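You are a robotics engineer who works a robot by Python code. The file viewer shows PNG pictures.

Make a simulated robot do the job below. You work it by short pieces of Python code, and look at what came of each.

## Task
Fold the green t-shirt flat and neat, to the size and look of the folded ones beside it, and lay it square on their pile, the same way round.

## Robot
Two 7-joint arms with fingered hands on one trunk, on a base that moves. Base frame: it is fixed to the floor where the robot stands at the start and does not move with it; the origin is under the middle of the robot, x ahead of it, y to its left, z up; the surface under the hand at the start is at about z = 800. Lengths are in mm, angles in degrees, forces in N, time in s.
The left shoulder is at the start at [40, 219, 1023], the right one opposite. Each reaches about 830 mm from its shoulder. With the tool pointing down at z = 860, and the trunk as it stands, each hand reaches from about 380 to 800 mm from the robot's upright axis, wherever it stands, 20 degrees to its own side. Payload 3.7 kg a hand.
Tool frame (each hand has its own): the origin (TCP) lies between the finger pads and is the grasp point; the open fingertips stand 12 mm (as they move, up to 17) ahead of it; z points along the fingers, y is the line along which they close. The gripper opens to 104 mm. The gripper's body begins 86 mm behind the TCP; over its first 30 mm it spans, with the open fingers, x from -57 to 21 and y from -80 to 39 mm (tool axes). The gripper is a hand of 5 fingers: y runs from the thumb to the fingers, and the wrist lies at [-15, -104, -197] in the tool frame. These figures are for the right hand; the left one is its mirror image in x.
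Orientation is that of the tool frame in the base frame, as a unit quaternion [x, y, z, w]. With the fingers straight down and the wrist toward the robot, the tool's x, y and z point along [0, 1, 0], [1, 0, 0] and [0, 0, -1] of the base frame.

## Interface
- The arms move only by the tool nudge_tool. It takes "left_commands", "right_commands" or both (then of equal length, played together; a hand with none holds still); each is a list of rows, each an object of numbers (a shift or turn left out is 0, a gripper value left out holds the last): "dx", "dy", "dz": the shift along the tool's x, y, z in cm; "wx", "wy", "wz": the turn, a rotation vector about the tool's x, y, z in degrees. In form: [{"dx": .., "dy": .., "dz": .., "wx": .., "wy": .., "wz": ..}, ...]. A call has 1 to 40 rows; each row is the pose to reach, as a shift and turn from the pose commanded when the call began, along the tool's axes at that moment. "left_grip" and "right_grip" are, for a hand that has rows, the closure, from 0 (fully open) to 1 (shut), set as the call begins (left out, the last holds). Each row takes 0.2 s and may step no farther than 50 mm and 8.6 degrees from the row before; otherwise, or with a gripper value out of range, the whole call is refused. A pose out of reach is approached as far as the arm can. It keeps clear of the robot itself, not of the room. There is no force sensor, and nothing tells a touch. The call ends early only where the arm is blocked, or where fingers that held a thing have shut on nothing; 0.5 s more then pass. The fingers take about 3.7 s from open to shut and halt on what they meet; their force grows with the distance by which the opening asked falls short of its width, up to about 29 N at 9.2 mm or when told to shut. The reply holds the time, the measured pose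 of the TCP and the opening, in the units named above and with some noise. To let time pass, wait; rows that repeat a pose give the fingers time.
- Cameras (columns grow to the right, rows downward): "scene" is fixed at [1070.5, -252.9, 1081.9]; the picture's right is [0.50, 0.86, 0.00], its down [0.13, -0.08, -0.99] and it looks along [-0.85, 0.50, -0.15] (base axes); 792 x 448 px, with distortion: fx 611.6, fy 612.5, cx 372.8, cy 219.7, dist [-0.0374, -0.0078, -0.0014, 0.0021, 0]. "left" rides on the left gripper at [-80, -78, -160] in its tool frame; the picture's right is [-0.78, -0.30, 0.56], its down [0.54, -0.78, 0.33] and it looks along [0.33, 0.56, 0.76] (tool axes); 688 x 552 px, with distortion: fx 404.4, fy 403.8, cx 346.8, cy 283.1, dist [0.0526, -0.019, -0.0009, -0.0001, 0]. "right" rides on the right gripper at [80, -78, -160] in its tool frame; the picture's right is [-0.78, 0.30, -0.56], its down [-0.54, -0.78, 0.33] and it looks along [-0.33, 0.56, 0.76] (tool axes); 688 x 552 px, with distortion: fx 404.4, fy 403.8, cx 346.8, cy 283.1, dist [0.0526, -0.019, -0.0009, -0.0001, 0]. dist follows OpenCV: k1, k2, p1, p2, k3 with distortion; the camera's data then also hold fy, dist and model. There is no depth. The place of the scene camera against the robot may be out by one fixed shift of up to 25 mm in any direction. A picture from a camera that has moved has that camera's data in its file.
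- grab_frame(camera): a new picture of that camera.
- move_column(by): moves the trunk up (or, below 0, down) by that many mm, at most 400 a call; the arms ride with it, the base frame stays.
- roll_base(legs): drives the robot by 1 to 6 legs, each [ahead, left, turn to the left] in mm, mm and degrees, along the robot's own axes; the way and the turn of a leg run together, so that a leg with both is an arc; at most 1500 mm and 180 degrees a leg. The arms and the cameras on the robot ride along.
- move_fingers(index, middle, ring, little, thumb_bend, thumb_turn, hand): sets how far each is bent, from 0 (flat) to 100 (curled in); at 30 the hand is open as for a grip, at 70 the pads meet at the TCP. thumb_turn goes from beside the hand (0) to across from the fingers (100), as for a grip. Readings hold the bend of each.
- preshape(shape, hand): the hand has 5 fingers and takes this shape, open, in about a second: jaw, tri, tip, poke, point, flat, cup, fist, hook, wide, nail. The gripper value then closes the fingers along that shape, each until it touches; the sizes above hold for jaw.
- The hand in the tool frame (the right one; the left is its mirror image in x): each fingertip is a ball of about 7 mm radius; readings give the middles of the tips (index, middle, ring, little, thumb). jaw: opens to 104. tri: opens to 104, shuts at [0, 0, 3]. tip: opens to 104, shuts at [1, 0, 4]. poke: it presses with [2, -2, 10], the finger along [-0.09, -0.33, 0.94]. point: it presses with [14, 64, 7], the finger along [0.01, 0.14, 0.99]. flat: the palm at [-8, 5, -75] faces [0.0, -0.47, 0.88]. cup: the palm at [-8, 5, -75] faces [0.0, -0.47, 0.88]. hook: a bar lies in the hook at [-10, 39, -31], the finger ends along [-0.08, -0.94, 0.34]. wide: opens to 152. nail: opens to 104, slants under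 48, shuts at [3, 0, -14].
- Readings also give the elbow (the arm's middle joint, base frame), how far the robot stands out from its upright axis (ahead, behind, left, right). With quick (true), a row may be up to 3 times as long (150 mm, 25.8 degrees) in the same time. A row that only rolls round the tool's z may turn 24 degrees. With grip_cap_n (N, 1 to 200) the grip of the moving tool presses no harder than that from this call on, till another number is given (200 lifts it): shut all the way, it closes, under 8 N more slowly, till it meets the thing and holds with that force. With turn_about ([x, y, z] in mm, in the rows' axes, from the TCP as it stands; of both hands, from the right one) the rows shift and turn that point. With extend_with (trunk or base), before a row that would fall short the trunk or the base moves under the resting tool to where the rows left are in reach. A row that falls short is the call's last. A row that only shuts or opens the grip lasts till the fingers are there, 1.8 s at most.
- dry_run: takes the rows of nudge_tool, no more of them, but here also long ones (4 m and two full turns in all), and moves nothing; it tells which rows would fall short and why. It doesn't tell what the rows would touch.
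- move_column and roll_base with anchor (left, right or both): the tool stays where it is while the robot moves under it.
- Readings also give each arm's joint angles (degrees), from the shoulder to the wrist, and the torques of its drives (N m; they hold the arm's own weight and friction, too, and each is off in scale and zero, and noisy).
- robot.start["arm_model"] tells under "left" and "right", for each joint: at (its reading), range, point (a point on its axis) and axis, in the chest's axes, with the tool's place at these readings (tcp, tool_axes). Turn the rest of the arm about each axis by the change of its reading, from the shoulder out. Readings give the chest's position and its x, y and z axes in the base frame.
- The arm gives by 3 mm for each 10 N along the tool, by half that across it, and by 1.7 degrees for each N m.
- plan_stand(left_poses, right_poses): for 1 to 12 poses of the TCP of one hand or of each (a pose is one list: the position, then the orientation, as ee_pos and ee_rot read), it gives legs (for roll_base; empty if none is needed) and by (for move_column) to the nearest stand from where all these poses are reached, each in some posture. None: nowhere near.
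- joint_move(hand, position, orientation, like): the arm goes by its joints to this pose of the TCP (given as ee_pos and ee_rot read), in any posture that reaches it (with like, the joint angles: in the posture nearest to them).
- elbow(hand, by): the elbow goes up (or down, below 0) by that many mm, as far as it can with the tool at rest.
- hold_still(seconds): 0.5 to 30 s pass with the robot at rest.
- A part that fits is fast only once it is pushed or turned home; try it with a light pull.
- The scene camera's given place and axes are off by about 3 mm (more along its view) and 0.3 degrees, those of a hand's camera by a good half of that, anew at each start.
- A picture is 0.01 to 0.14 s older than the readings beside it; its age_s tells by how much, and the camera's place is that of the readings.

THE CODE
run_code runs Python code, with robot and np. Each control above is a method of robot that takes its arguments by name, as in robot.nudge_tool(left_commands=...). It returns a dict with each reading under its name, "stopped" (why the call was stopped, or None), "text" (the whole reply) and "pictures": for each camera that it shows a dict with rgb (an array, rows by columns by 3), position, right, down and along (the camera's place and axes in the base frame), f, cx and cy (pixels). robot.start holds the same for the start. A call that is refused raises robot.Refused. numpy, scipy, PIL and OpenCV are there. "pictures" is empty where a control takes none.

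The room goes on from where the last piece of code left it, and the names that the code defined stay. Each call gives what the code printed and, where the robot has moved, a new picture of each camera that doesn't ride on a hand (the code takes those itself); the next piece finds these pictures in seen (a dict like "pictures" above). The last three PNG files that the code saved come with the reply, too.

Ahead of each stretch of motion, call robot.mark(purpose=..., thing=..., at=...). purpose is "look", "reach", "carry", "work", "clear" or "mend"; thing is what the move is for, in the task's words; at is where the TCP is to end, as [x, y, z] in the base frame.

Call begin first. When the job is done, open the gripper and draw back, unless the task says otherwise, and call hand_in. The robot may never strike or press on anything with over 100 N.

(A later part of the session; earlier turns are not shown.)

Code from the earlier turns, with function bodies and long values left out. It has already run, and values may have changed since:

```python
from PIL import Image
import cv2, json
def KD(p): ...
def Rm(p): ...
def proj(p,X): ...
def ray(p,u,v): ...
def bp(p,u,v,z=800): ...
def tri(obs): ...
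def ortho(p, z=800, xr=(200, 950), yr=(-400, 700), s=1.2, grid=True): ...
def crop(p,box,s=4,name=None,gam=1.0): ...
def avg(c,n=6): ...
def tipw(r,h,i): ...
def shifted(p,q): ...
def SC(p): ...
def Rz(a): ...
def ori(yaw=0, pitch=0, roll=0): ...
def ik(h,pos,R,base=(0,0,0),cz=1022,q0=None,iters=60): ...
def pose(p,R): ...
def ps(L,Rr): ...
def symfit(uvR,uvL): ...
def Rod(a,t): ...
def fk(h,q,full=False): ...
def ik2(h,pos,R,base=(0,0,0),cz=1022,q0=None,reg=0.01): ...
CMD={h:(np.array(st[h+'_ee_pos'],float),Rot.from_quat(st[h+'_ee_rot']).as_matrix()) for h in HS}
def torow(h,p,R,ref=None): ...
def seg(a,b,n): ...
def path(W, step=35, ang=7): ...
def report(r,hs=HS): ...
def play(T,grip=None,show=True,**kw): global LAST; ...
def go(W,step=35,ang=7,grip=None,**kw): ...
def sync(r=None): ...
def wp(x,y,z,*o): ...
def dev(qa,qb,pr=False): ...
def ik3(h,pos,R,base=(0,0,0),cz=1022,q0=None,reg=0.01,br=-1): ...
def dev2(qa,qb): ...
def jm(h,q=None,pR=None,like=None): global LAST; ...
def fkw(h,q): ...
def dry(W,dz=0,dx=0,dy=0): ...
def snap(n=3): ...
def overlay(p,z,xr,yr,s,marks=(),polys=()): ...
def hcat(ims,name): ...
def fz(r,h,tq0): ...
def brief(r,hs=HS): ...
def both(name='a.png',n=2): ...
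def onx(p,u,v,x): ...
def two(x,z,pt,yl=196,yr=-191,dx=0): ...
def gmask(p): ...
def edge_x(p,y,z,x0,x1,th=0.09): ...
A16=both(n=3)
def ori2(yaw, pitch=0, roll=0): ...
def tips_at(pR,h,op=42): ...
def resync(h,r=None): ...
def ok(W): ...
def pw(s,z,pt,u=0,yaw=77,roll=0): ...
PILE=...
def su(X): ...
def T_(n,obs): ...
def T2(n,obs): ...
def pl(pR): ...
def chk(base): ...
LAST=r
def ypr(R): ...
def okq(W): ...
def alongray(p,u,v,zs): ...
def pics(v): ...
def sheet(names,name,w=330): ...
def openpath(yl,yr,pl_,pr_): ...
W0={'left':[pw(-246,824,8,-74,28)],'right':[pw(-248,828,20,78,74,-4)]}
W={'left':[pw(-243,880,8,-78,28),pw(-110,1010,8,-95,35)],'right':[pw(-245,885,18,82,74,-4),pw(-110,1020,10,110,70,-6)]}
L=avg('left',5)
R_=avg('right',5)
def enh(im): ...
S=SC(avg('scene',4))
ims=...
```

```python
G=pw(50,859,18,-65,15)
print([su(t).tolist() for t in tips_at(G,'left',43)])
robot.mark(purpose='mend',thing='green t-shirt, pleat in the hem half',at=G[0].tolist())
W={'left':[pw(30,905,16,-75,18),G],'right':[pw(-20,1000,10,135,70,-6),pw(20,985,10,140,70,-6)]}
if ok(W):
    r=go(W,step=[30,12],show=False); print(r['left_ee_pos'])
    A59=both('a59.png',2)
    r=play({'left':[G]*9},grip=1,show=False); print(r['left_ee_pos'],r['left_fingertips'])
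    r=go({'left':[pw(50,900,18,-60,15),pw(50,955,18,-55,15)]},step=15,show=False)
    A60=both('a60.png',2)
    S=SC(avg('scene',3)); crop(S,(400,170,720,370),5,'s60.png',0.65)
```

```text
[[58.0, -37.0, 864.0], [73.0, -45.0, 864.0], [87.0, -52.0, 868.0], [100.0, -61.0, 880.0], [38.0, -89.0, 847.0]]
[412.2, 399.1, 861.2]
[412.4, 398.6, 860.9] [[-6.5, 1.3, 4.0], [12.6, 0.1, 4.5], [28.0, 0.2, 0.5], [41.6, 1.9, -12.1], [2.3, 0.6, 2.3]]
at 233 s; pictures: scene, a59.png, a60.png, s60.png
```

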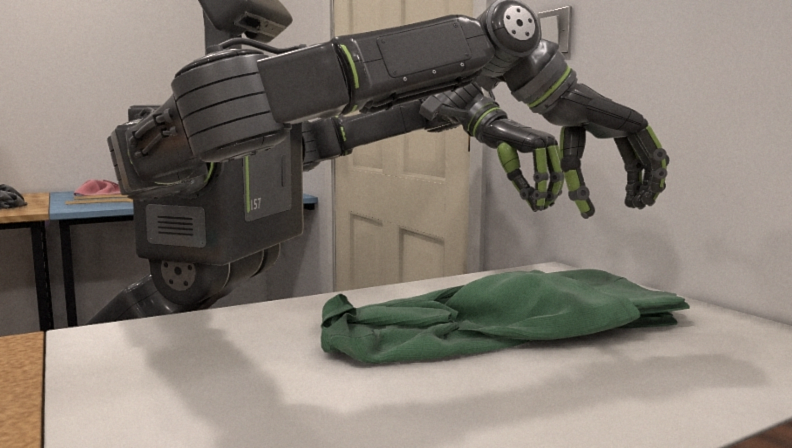

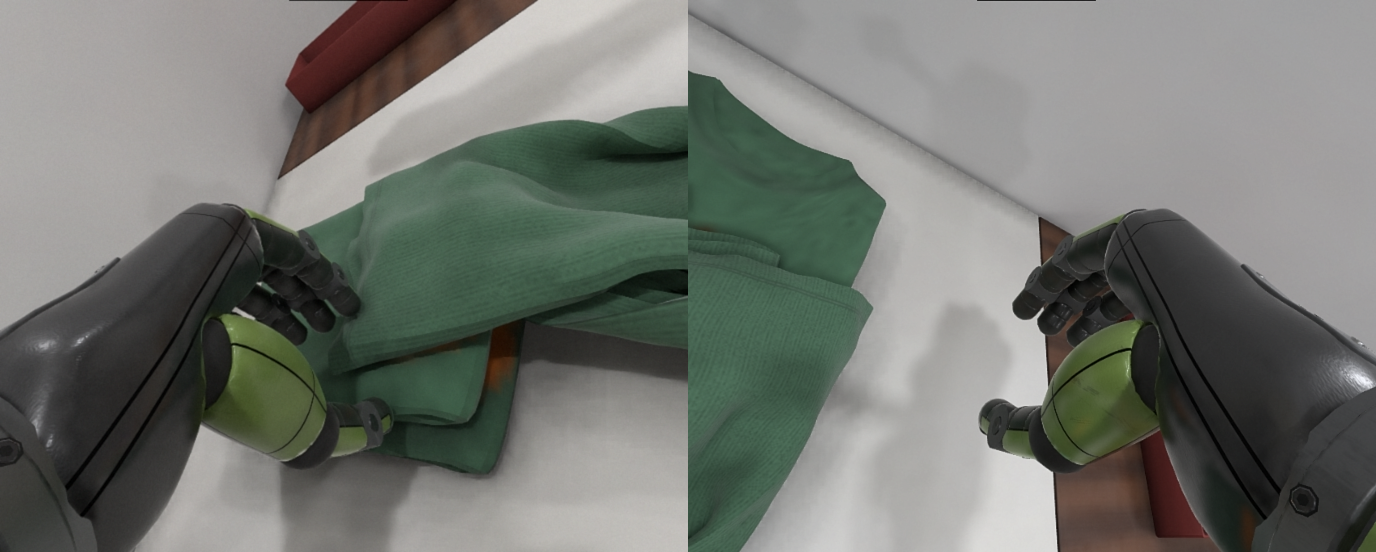

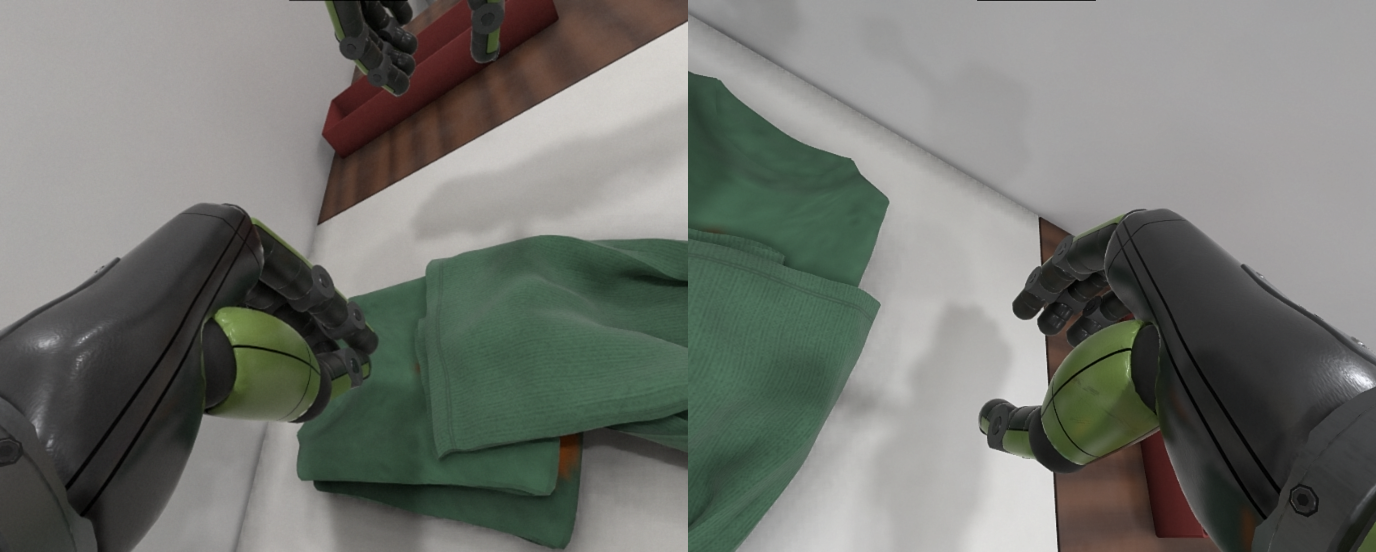

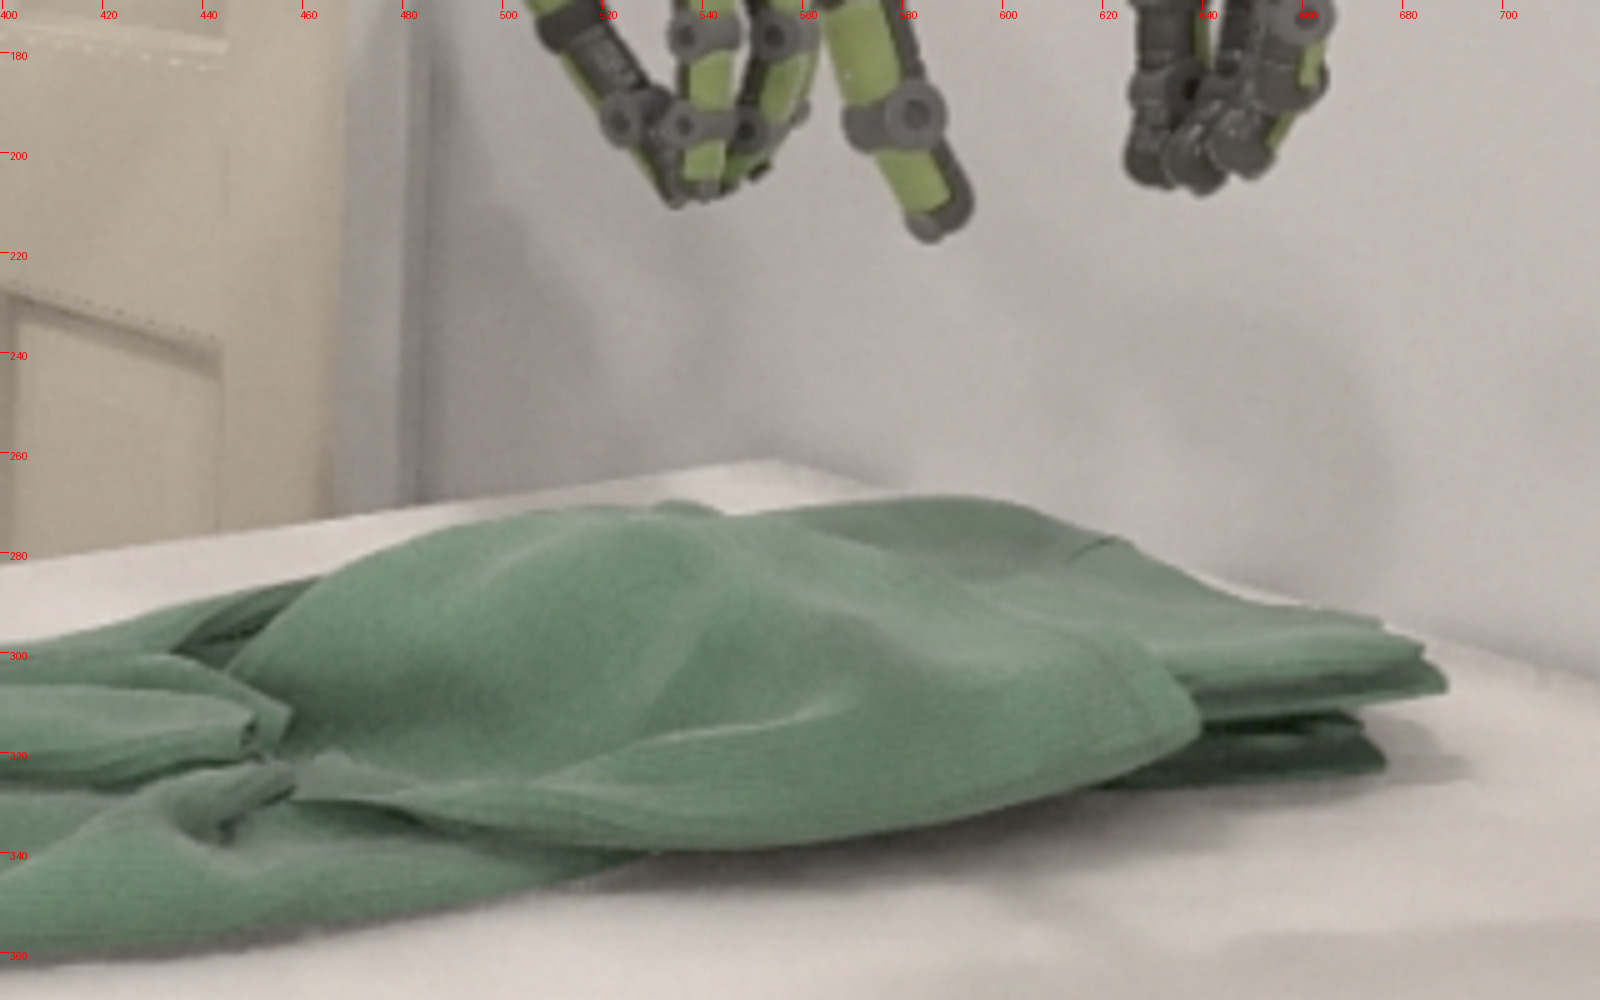

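```python
L=avg('left',6); R_=avg('right',6); A60={'left':L,'right':R_}
def enh2(p,box,s,k=5):
    im=crop(p,box,s,None,0.7); a=np.array(im).astype(float); b=cv2.GaussianBlur(a,(0,0),12*s/2)
    return Image.fromarray(np.clip(b+(a-b)*k,0,255).astype(np.uint8))
enh2(L,(390,225,688,480),5,3).save('l60.png')
enh2(A59['left'],(320,110,688,400),4,3).save('l59.png')
enh2(R_,(0,200,220,420),6,3).save('r60.png')
```

```text
at 233 s; pictures: l60.png, l59.png, r60.png
```

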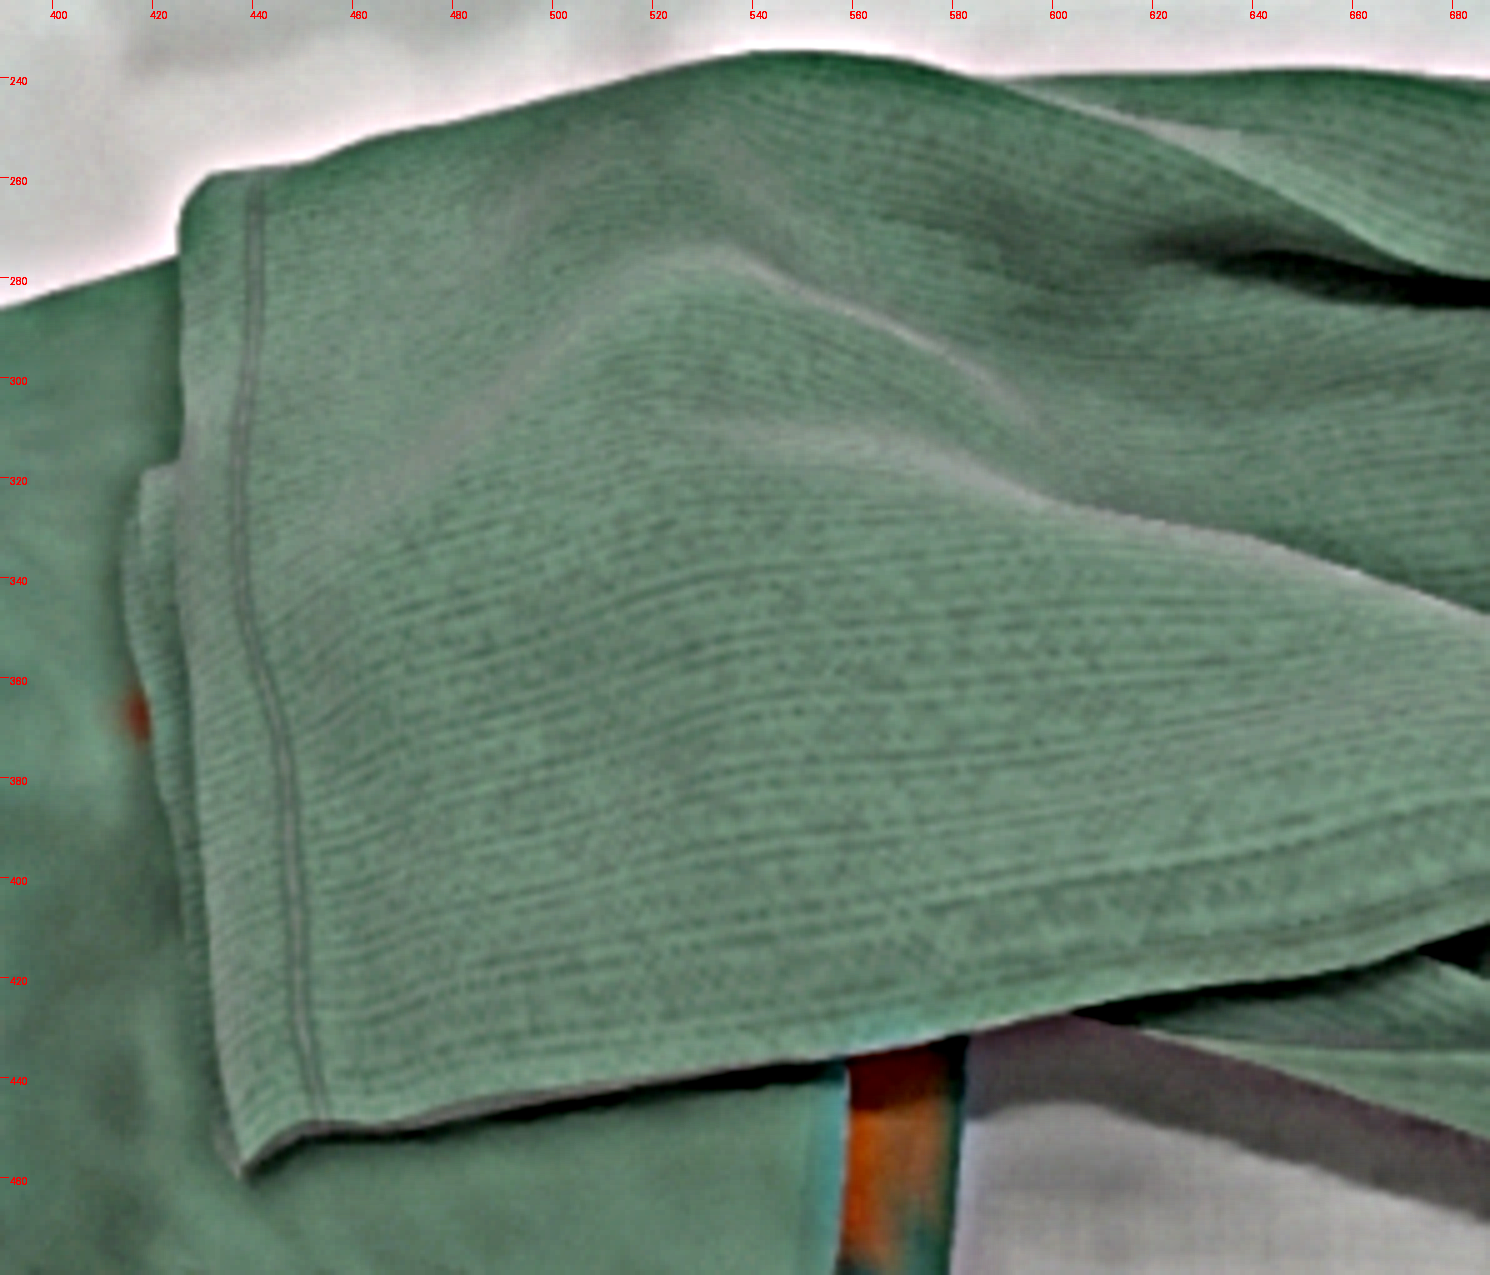

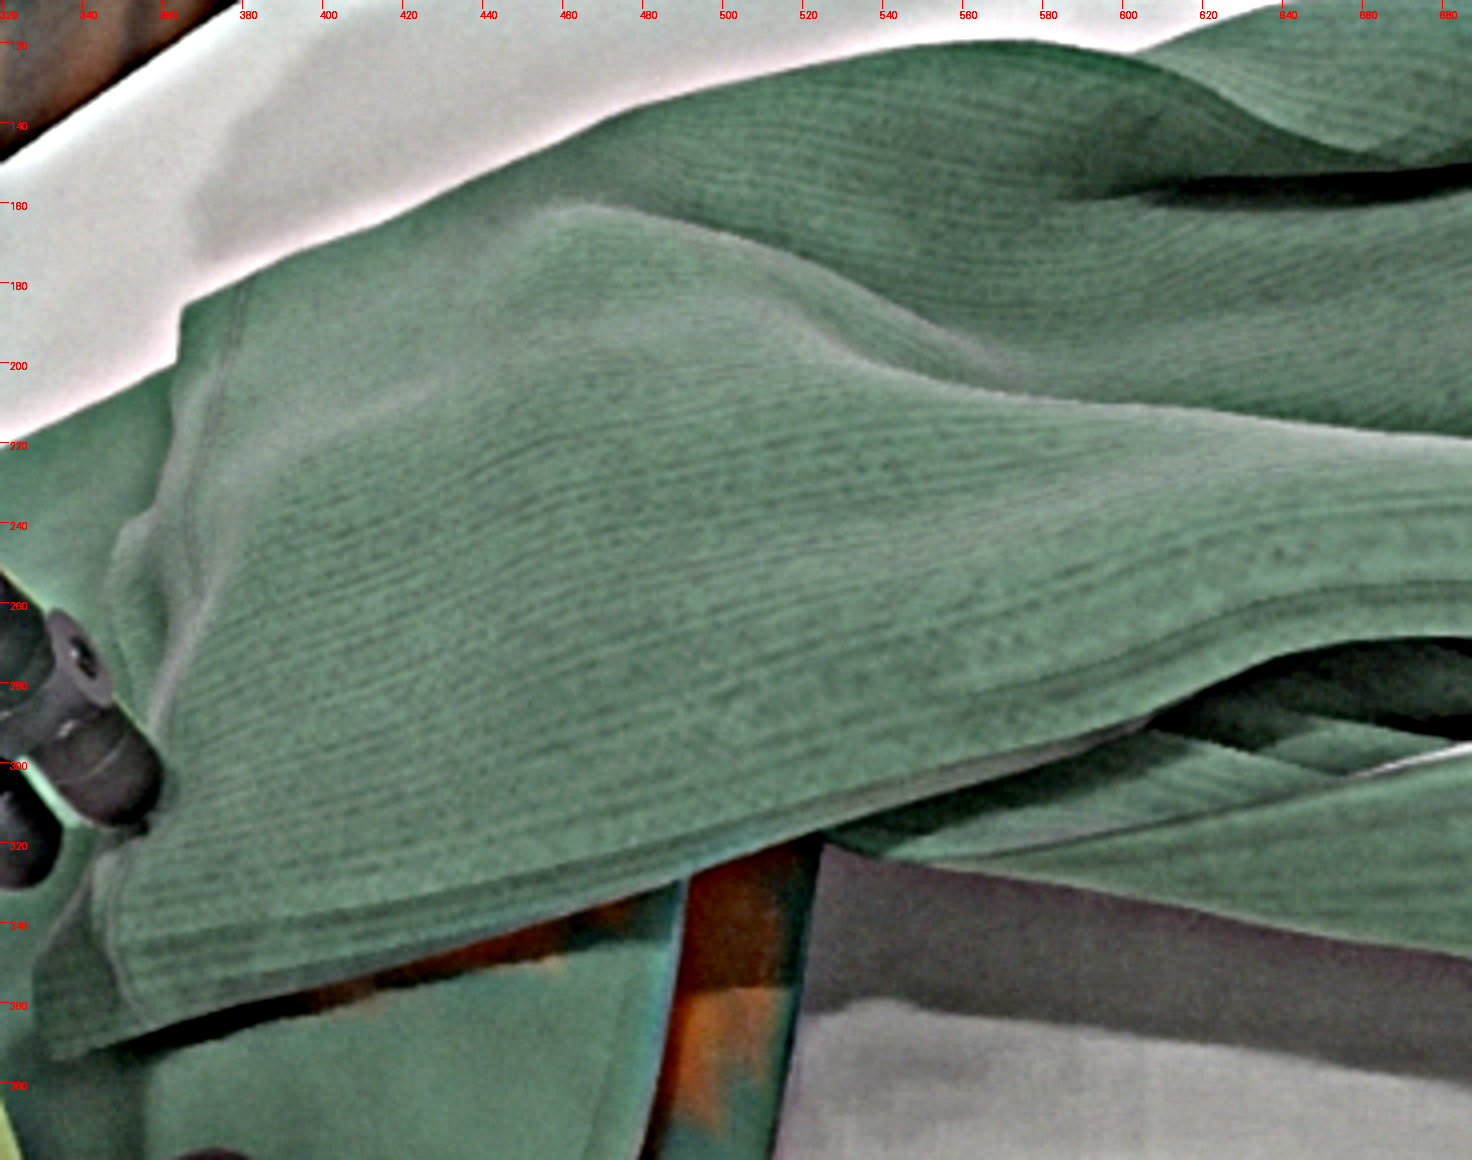

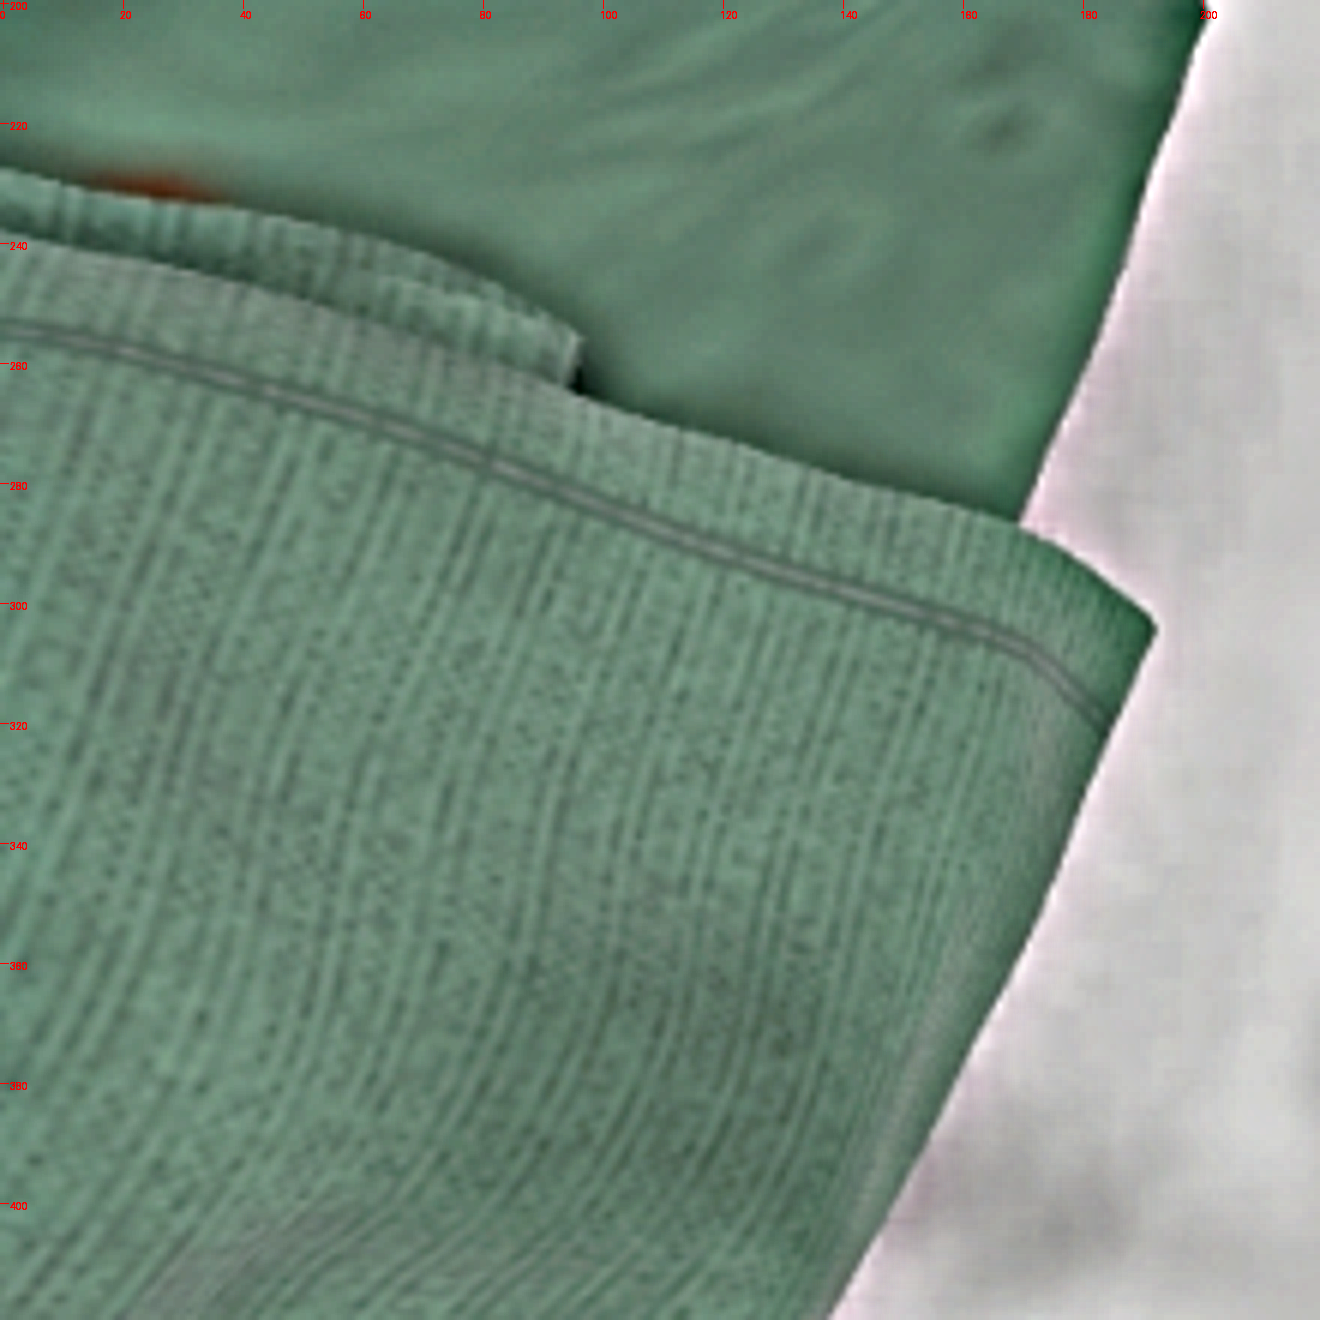

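```python
print([su(bp(L,u,v,848)).tolist() for u,v in [(438,460),(430,400),(500,443),(560,435)]], su(bp(L,420,318,845)), su(bp(L,556,493,832)))
G=pw(42,853,3,-46,52)
print([su(t).tolist() for t in tips_at(G,'left',40)])
W={'left':[pw(43,885,6,-48,48),G]}
if ok(W):
    r=go(W,step=[14,11],ang=7,grip=0.62,show=False); print(r['left_ee_pos'],r['left_opening'])
    A61=avg('left',2)
    r=play({'left':[G]*9},grip=1,show=False); print(r['left_ee_pos'],r['left_fingertips'])
    r=go({'left':[pw(42,900,5,-46,50)]},step=15,show=False)
    A62=avg('left',2)
    hcat([crop(A61,(250,150,688,500),2,None,0.7),crop(A62,(250,150,688,500),2,None,0.7)],'l62.png')
```

```text
[[64.0, -71.0, 848.0], [76.0, -32.0, 848.0], [26.0, -57.0, 848.0], [-6.0, -50.0, 848.0]] [100.  39. 845.] [  2. -76. 832.]
[[64.0, -29.0, 850.0], [72.0, -44.0, 850.0], [79.0, -58.0, 854.0], [87.0, -72.0, 867.0], [18.0, -58.0, 849.0]]
[429.9, 386.6, 856.3] 39.0
[430.3, 387.0, 857.7] [[-6.3, 6.0, 5.3], [9.7, 2.9, 5.9], [26.7, 0.6, 1.9], [43.4, 1.9, -11.9], [-0.3, -9.6, 4.6]]
at 241 s; pictures: scene, l62.png
```

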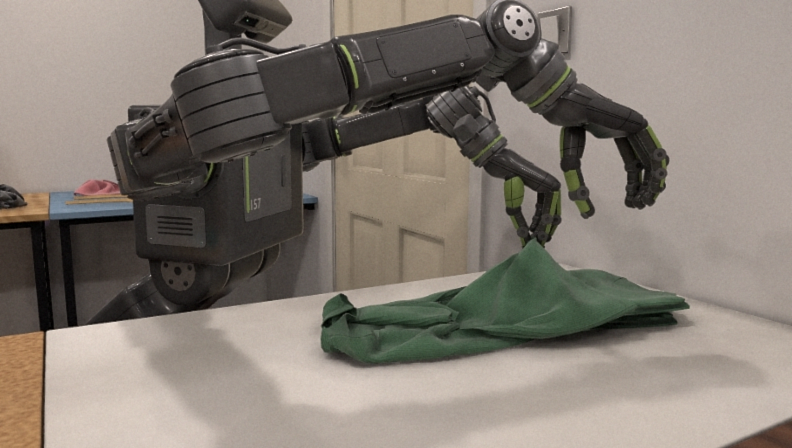

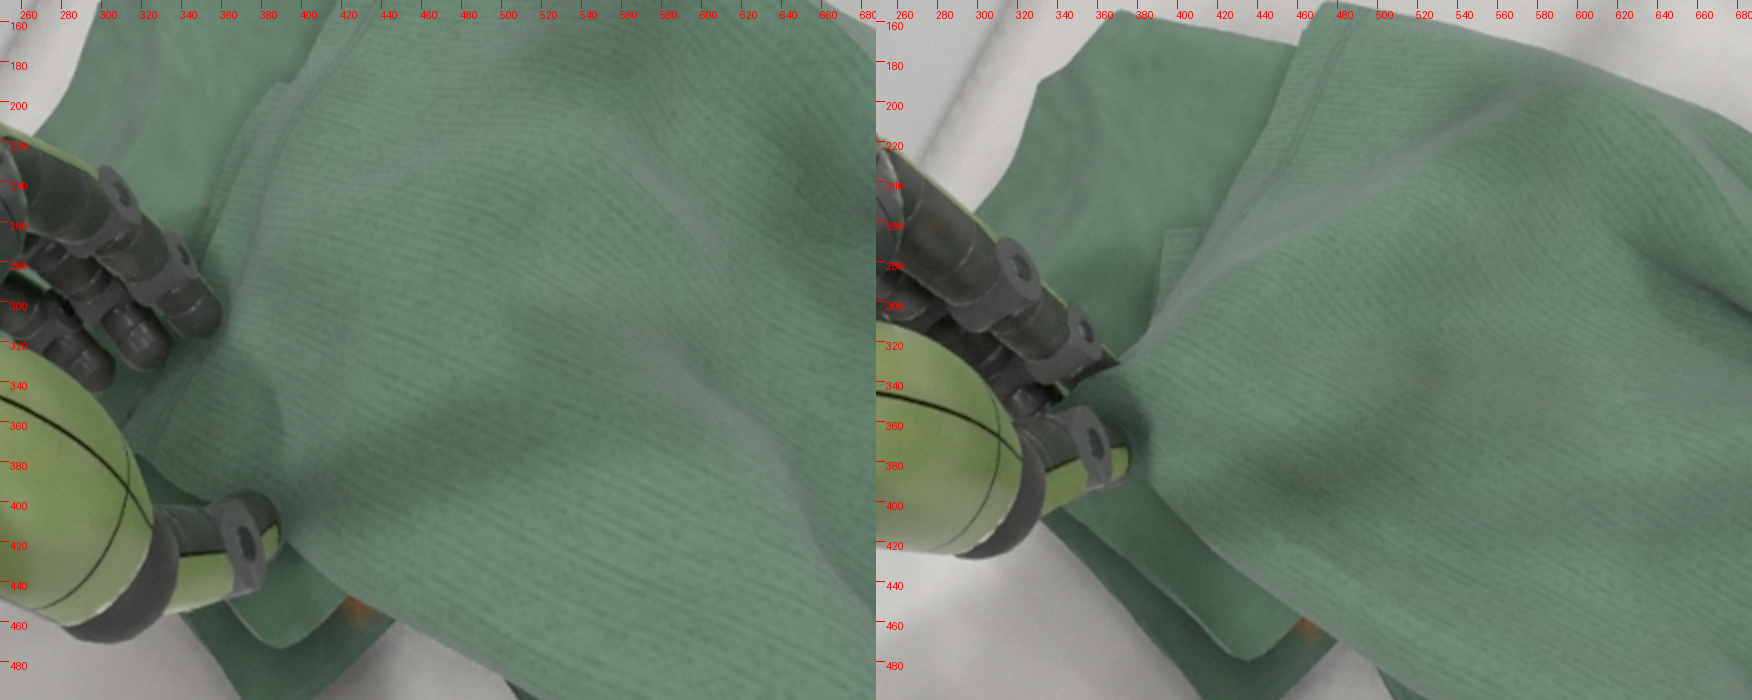

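```python
W={'left':[pw(42,955,22,-38,35)]}
if ok(W):
    r=go(W,step=14,ang=5,show=False)
    A63=both('a63.png',2)
    S=SC(avg('scene',3)); crop(S,(400,170,720,370),5,'s63.png',0.65)
```

```text
at 243 s; pictures: scene, a63.png, s63.png
```

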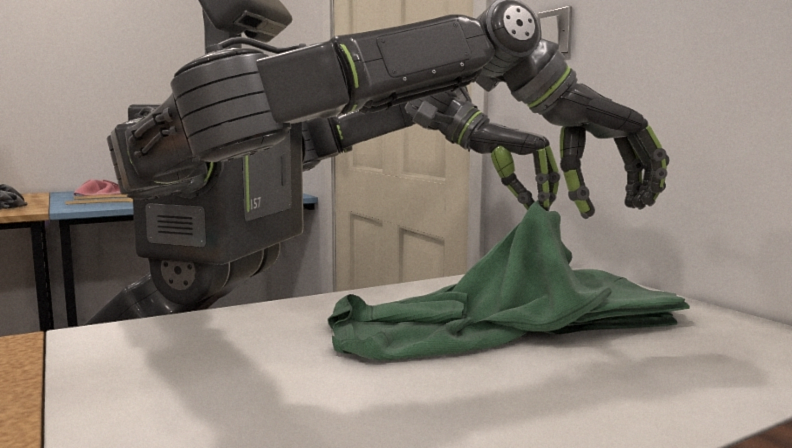

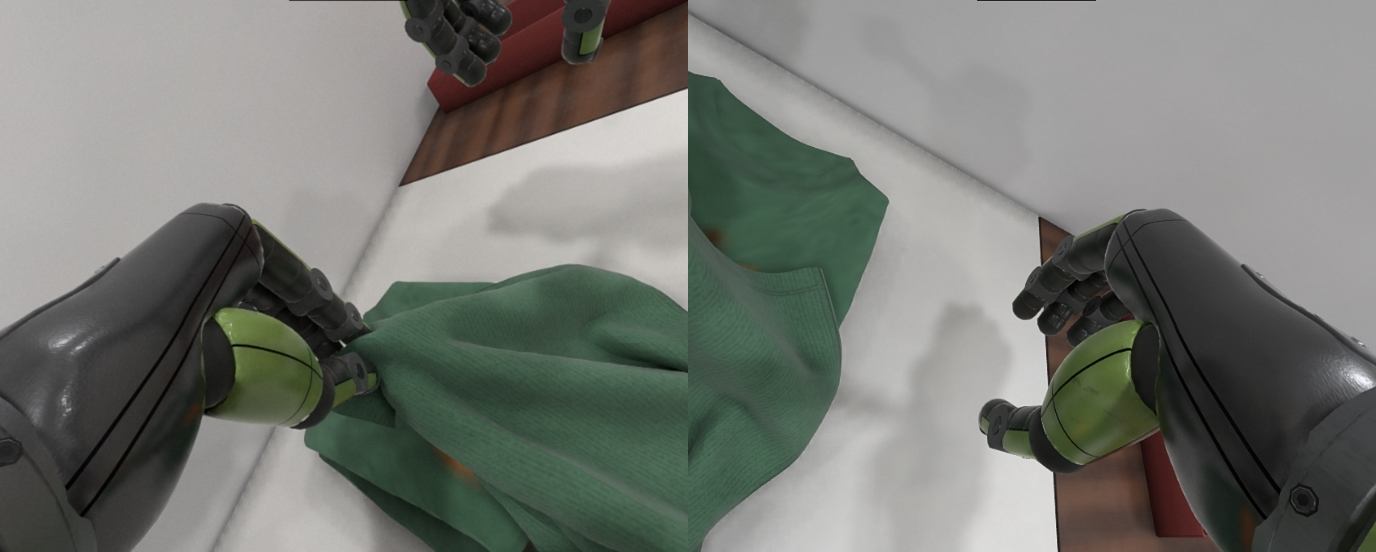

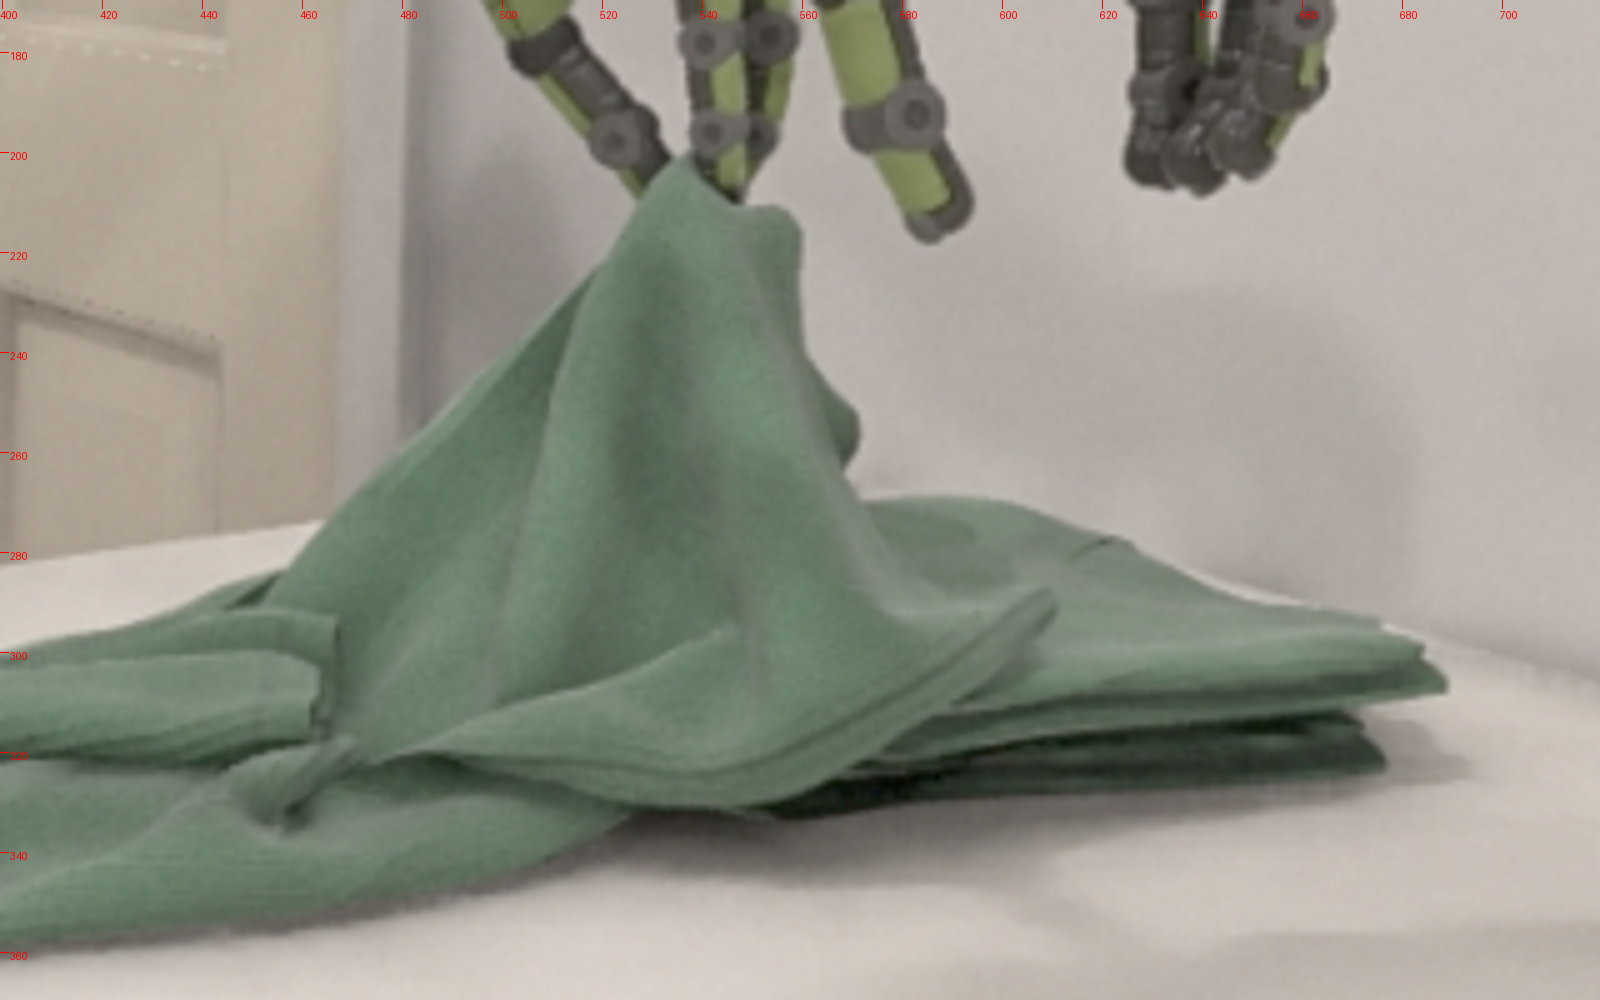

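```python
L=avg('left',4); R_=avg('right',4); A63={'left':L,'right':R_}
T2('far seam corner',[(S,610,290),(R_,134,268)])
T2('far seam mid',[(S,575,313),(R_,152,370)])
for z in [850,870,890,910]: print(z,su(bp(L,393,426,z)),su(bp(L,335,410,z)))
print([su(onx(S,571,256,x)).tolist() if onx(S,571,256,x) is not None else None for x in [420,440,460,480]])
enh2(L,(280,300,600,552),4,2).save('l63.png')
enh2(R_,(0,180,220,500),4,2).save('r63.png')
```

```text
far seam corner [ 98.  59. 850.] [array([ 0.8, -0.4]), array([-1.5,  0.9])]
far seam mid [ 30.  94. 839.] [array([ 8.6, -3.1]), array([-15.7,  12.1])]
850 [100. -49. 850.] [165. -60. 850.]
870 [ 82. -51. 870.] [140. -61. 870.]
890 [ 63. -53. 890.] [116. -62. 890.]
910 [ 44. -55. 910.] [ 92. -63. 910.]
[[130.0, -77.0, 864.0], [112.0, -52.0, 870.0], [95.0, -28.0, 877.0], [77.0, -4.0, 884.0]]
at 243 s; pictures: l63.png, r63.png
```

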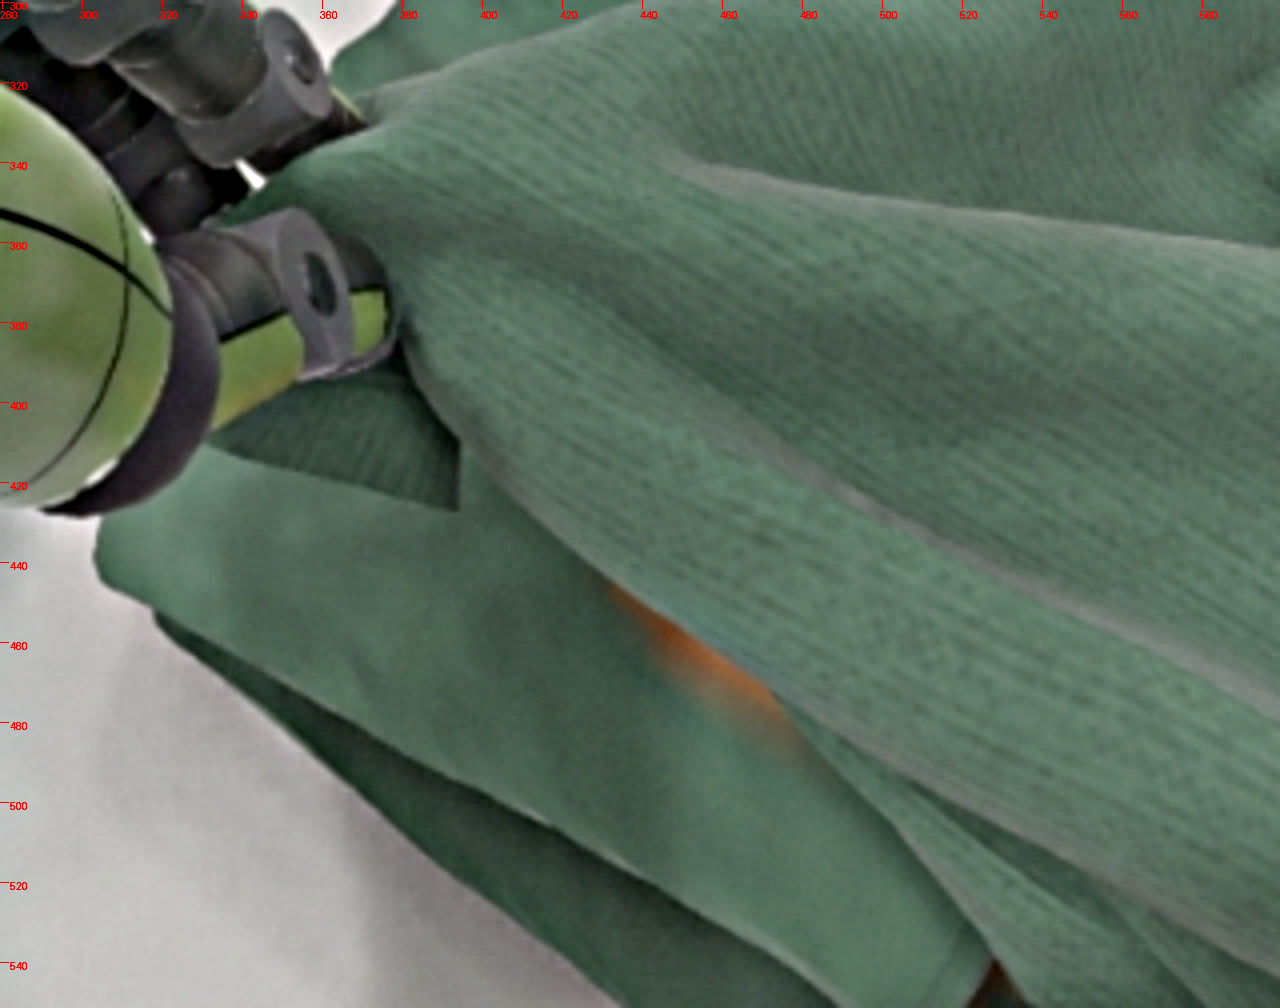

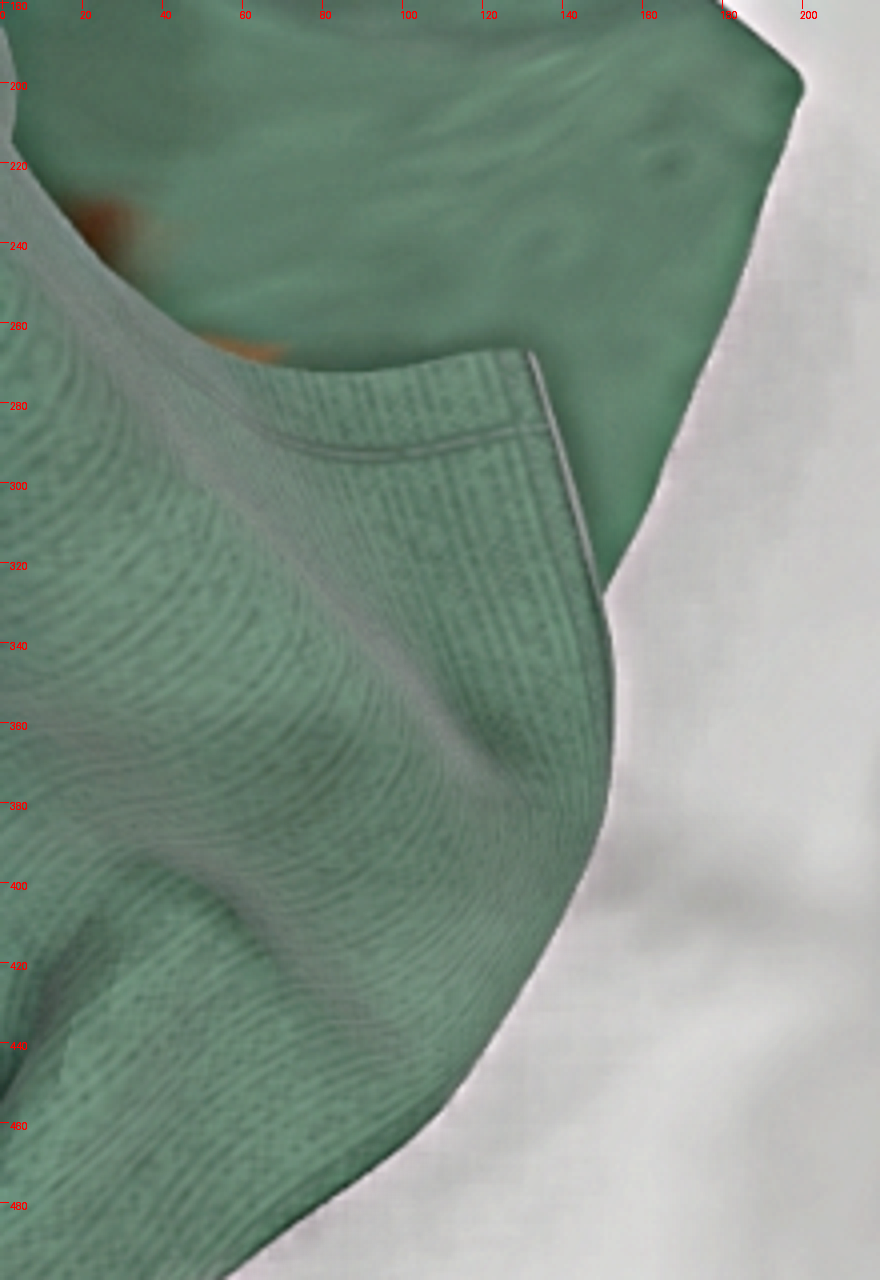

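```python
G=pw(79,852,2,56,74,-3)
print([su(t).tolist() for t in tips_at(G,'right',36)])
robot.mark(purpose='mend',thing='green t-shirt, far hem corner',at=G[0].tolist())
W={'left':[pw(42,953,28,-42,12),pw(42,953,28,-42,12)],'right':[pw(72,900,5,72,73,-4),pw(79,868,2,57,74,-3)]}
if ok({'left':W['left']+[W['left'][-1]],'right':W['right']+[G]}):
    r=go(W,step=[25,12],ang=6,grip={'right':0.66},show=False); print(r['stopped'],r['right_opening'])
    A64=both('a64.png',2)
    S=SC(avg('scene',3)); crop(S,(440,170,720,350),5,'s64.png',0.65)
```

```text
[[105.0, 52.0, 849.0], [104.0, 69.0, 850.0], [104.0, 85.0, 854.0], [104.0, 100.0, 867.0], [54.0, 55.0, 848.0]]
None 36.6
at 246 s; pictures: scene, a64.png, s64.png
```

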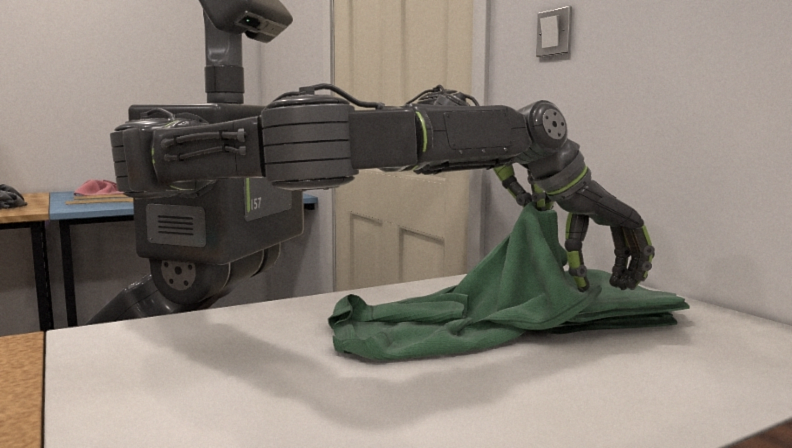

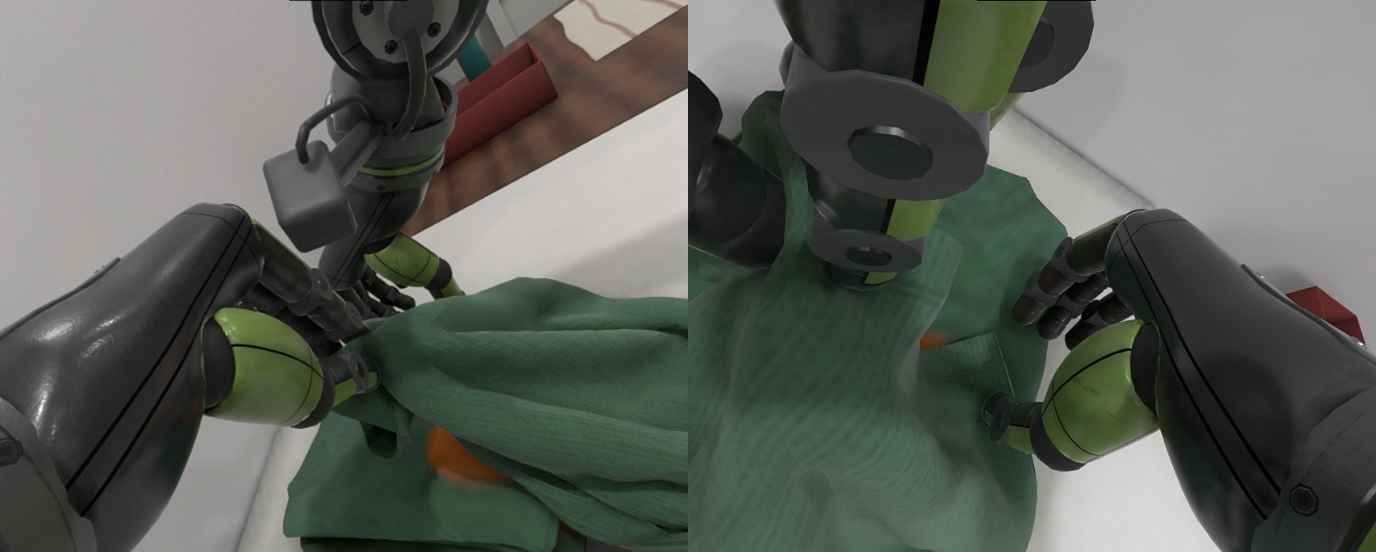

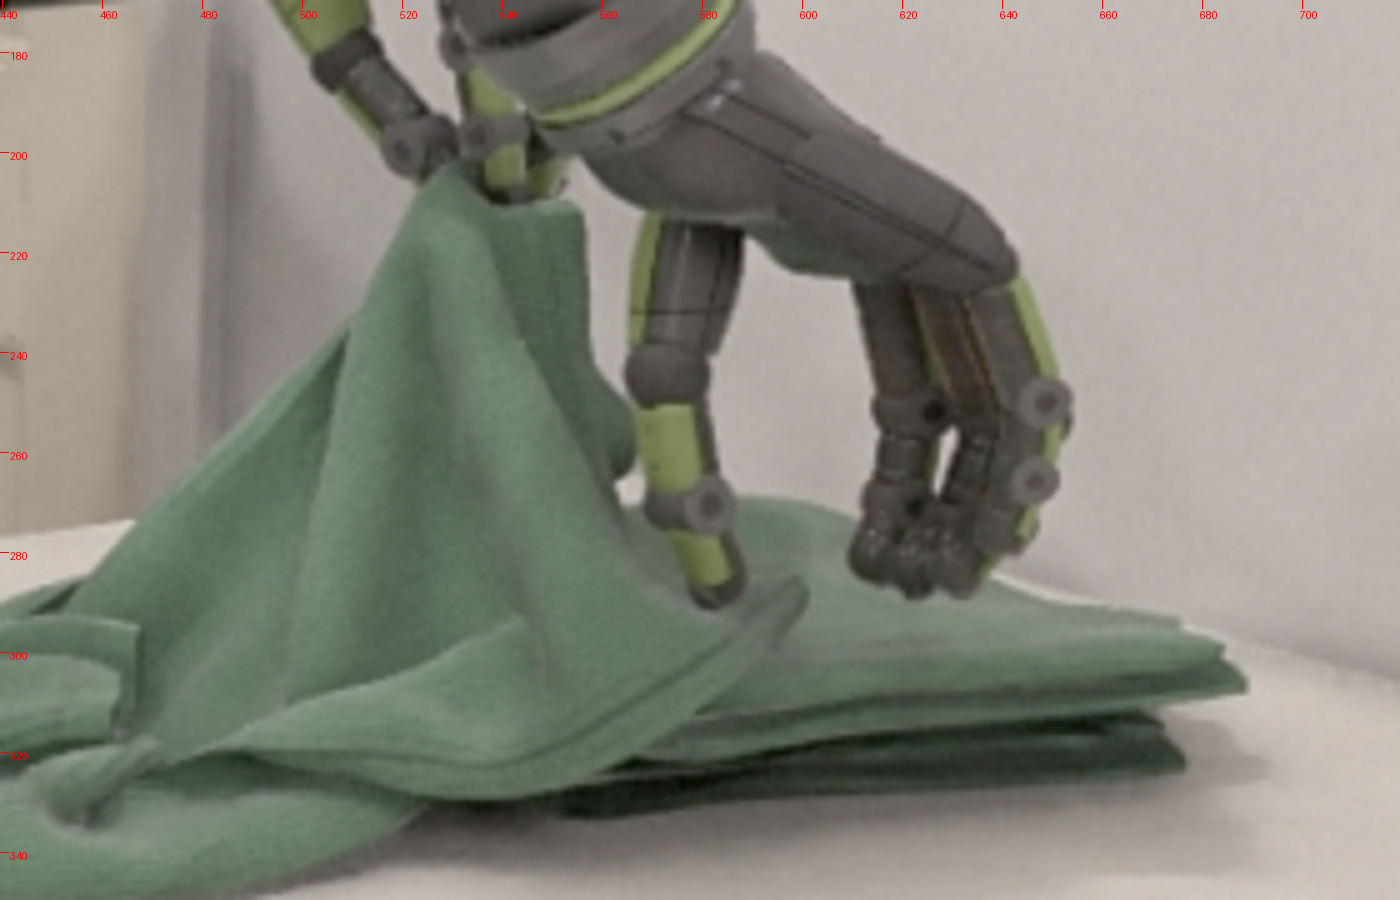

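```python
T2('corner',[(S,600,286),(A64['right'],308,334)])
T2('seam',[(S,582,302),(A64['right'],325,390)])
print(su(A64['right']['position']), su(tipw(LAST,'left',0)))
for z in [845,855]: print([su(bp(A64['right'],u,v,z)).tolist() for u,v in [(308,334),(325,390),(235,352)]])
```

```text
corner [ 91.  46. 852.] [array([-0.,  0.]), array([ 0., -0.])]
seam [ 62.  62. 842.] [array([ 7.4, -3.8]), array([-17. ,  13.8])]
[   0.  -37. 1020.] [ 39. -34. 952.]
[[94.0, 49.0, 845.0], [71.0, 68.0, 845.0], [68.0, 16.0, 845.0]]
[[89.0, 44.0, 855.0], [67.0, 62.0, 855.0], [64.0, 13.0, 855.0]]
at 246 s; pictures: none, as the robot has not moved
```

```python
G=pw(72,852,2,47,74,-3)
W={'left':[pw(42,953,28,-48,12)],'right':[G]}
if ok(W):
    r=go(W,step=8,show=False); print(r['right_ee_pos'],r['stopped'])
    A65=avg('right',2)
    r=play({'right':[G]*8},grip=1,show=False); print(r['right_ee_pos'],r['right_fingertips'])
    W={'right':[pw(80,880,5,62,74,-3),pw(95,900,8,95,74,-3)]}
    if ok(W): r=go(W,step=14,show=False)
    A66=both('a66.png',2)
    S=SC(avg('scene',3)); crop(S,(440,170,720,350),5,'s66.png',0.65)
```

```text
[529.3, 396.2, 858.6] None
[527.9, 395.1, 858.3] [[5.9, -1.4, 2.6], [-10.9, -1.3, 4.3], [-28.5, 0.3, 1.7], [-42.8, 1.1, -12.2], [-1.4, -10.9, 2.3]]
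at 253 s; pictures: scene, a66.png, s66.png
```

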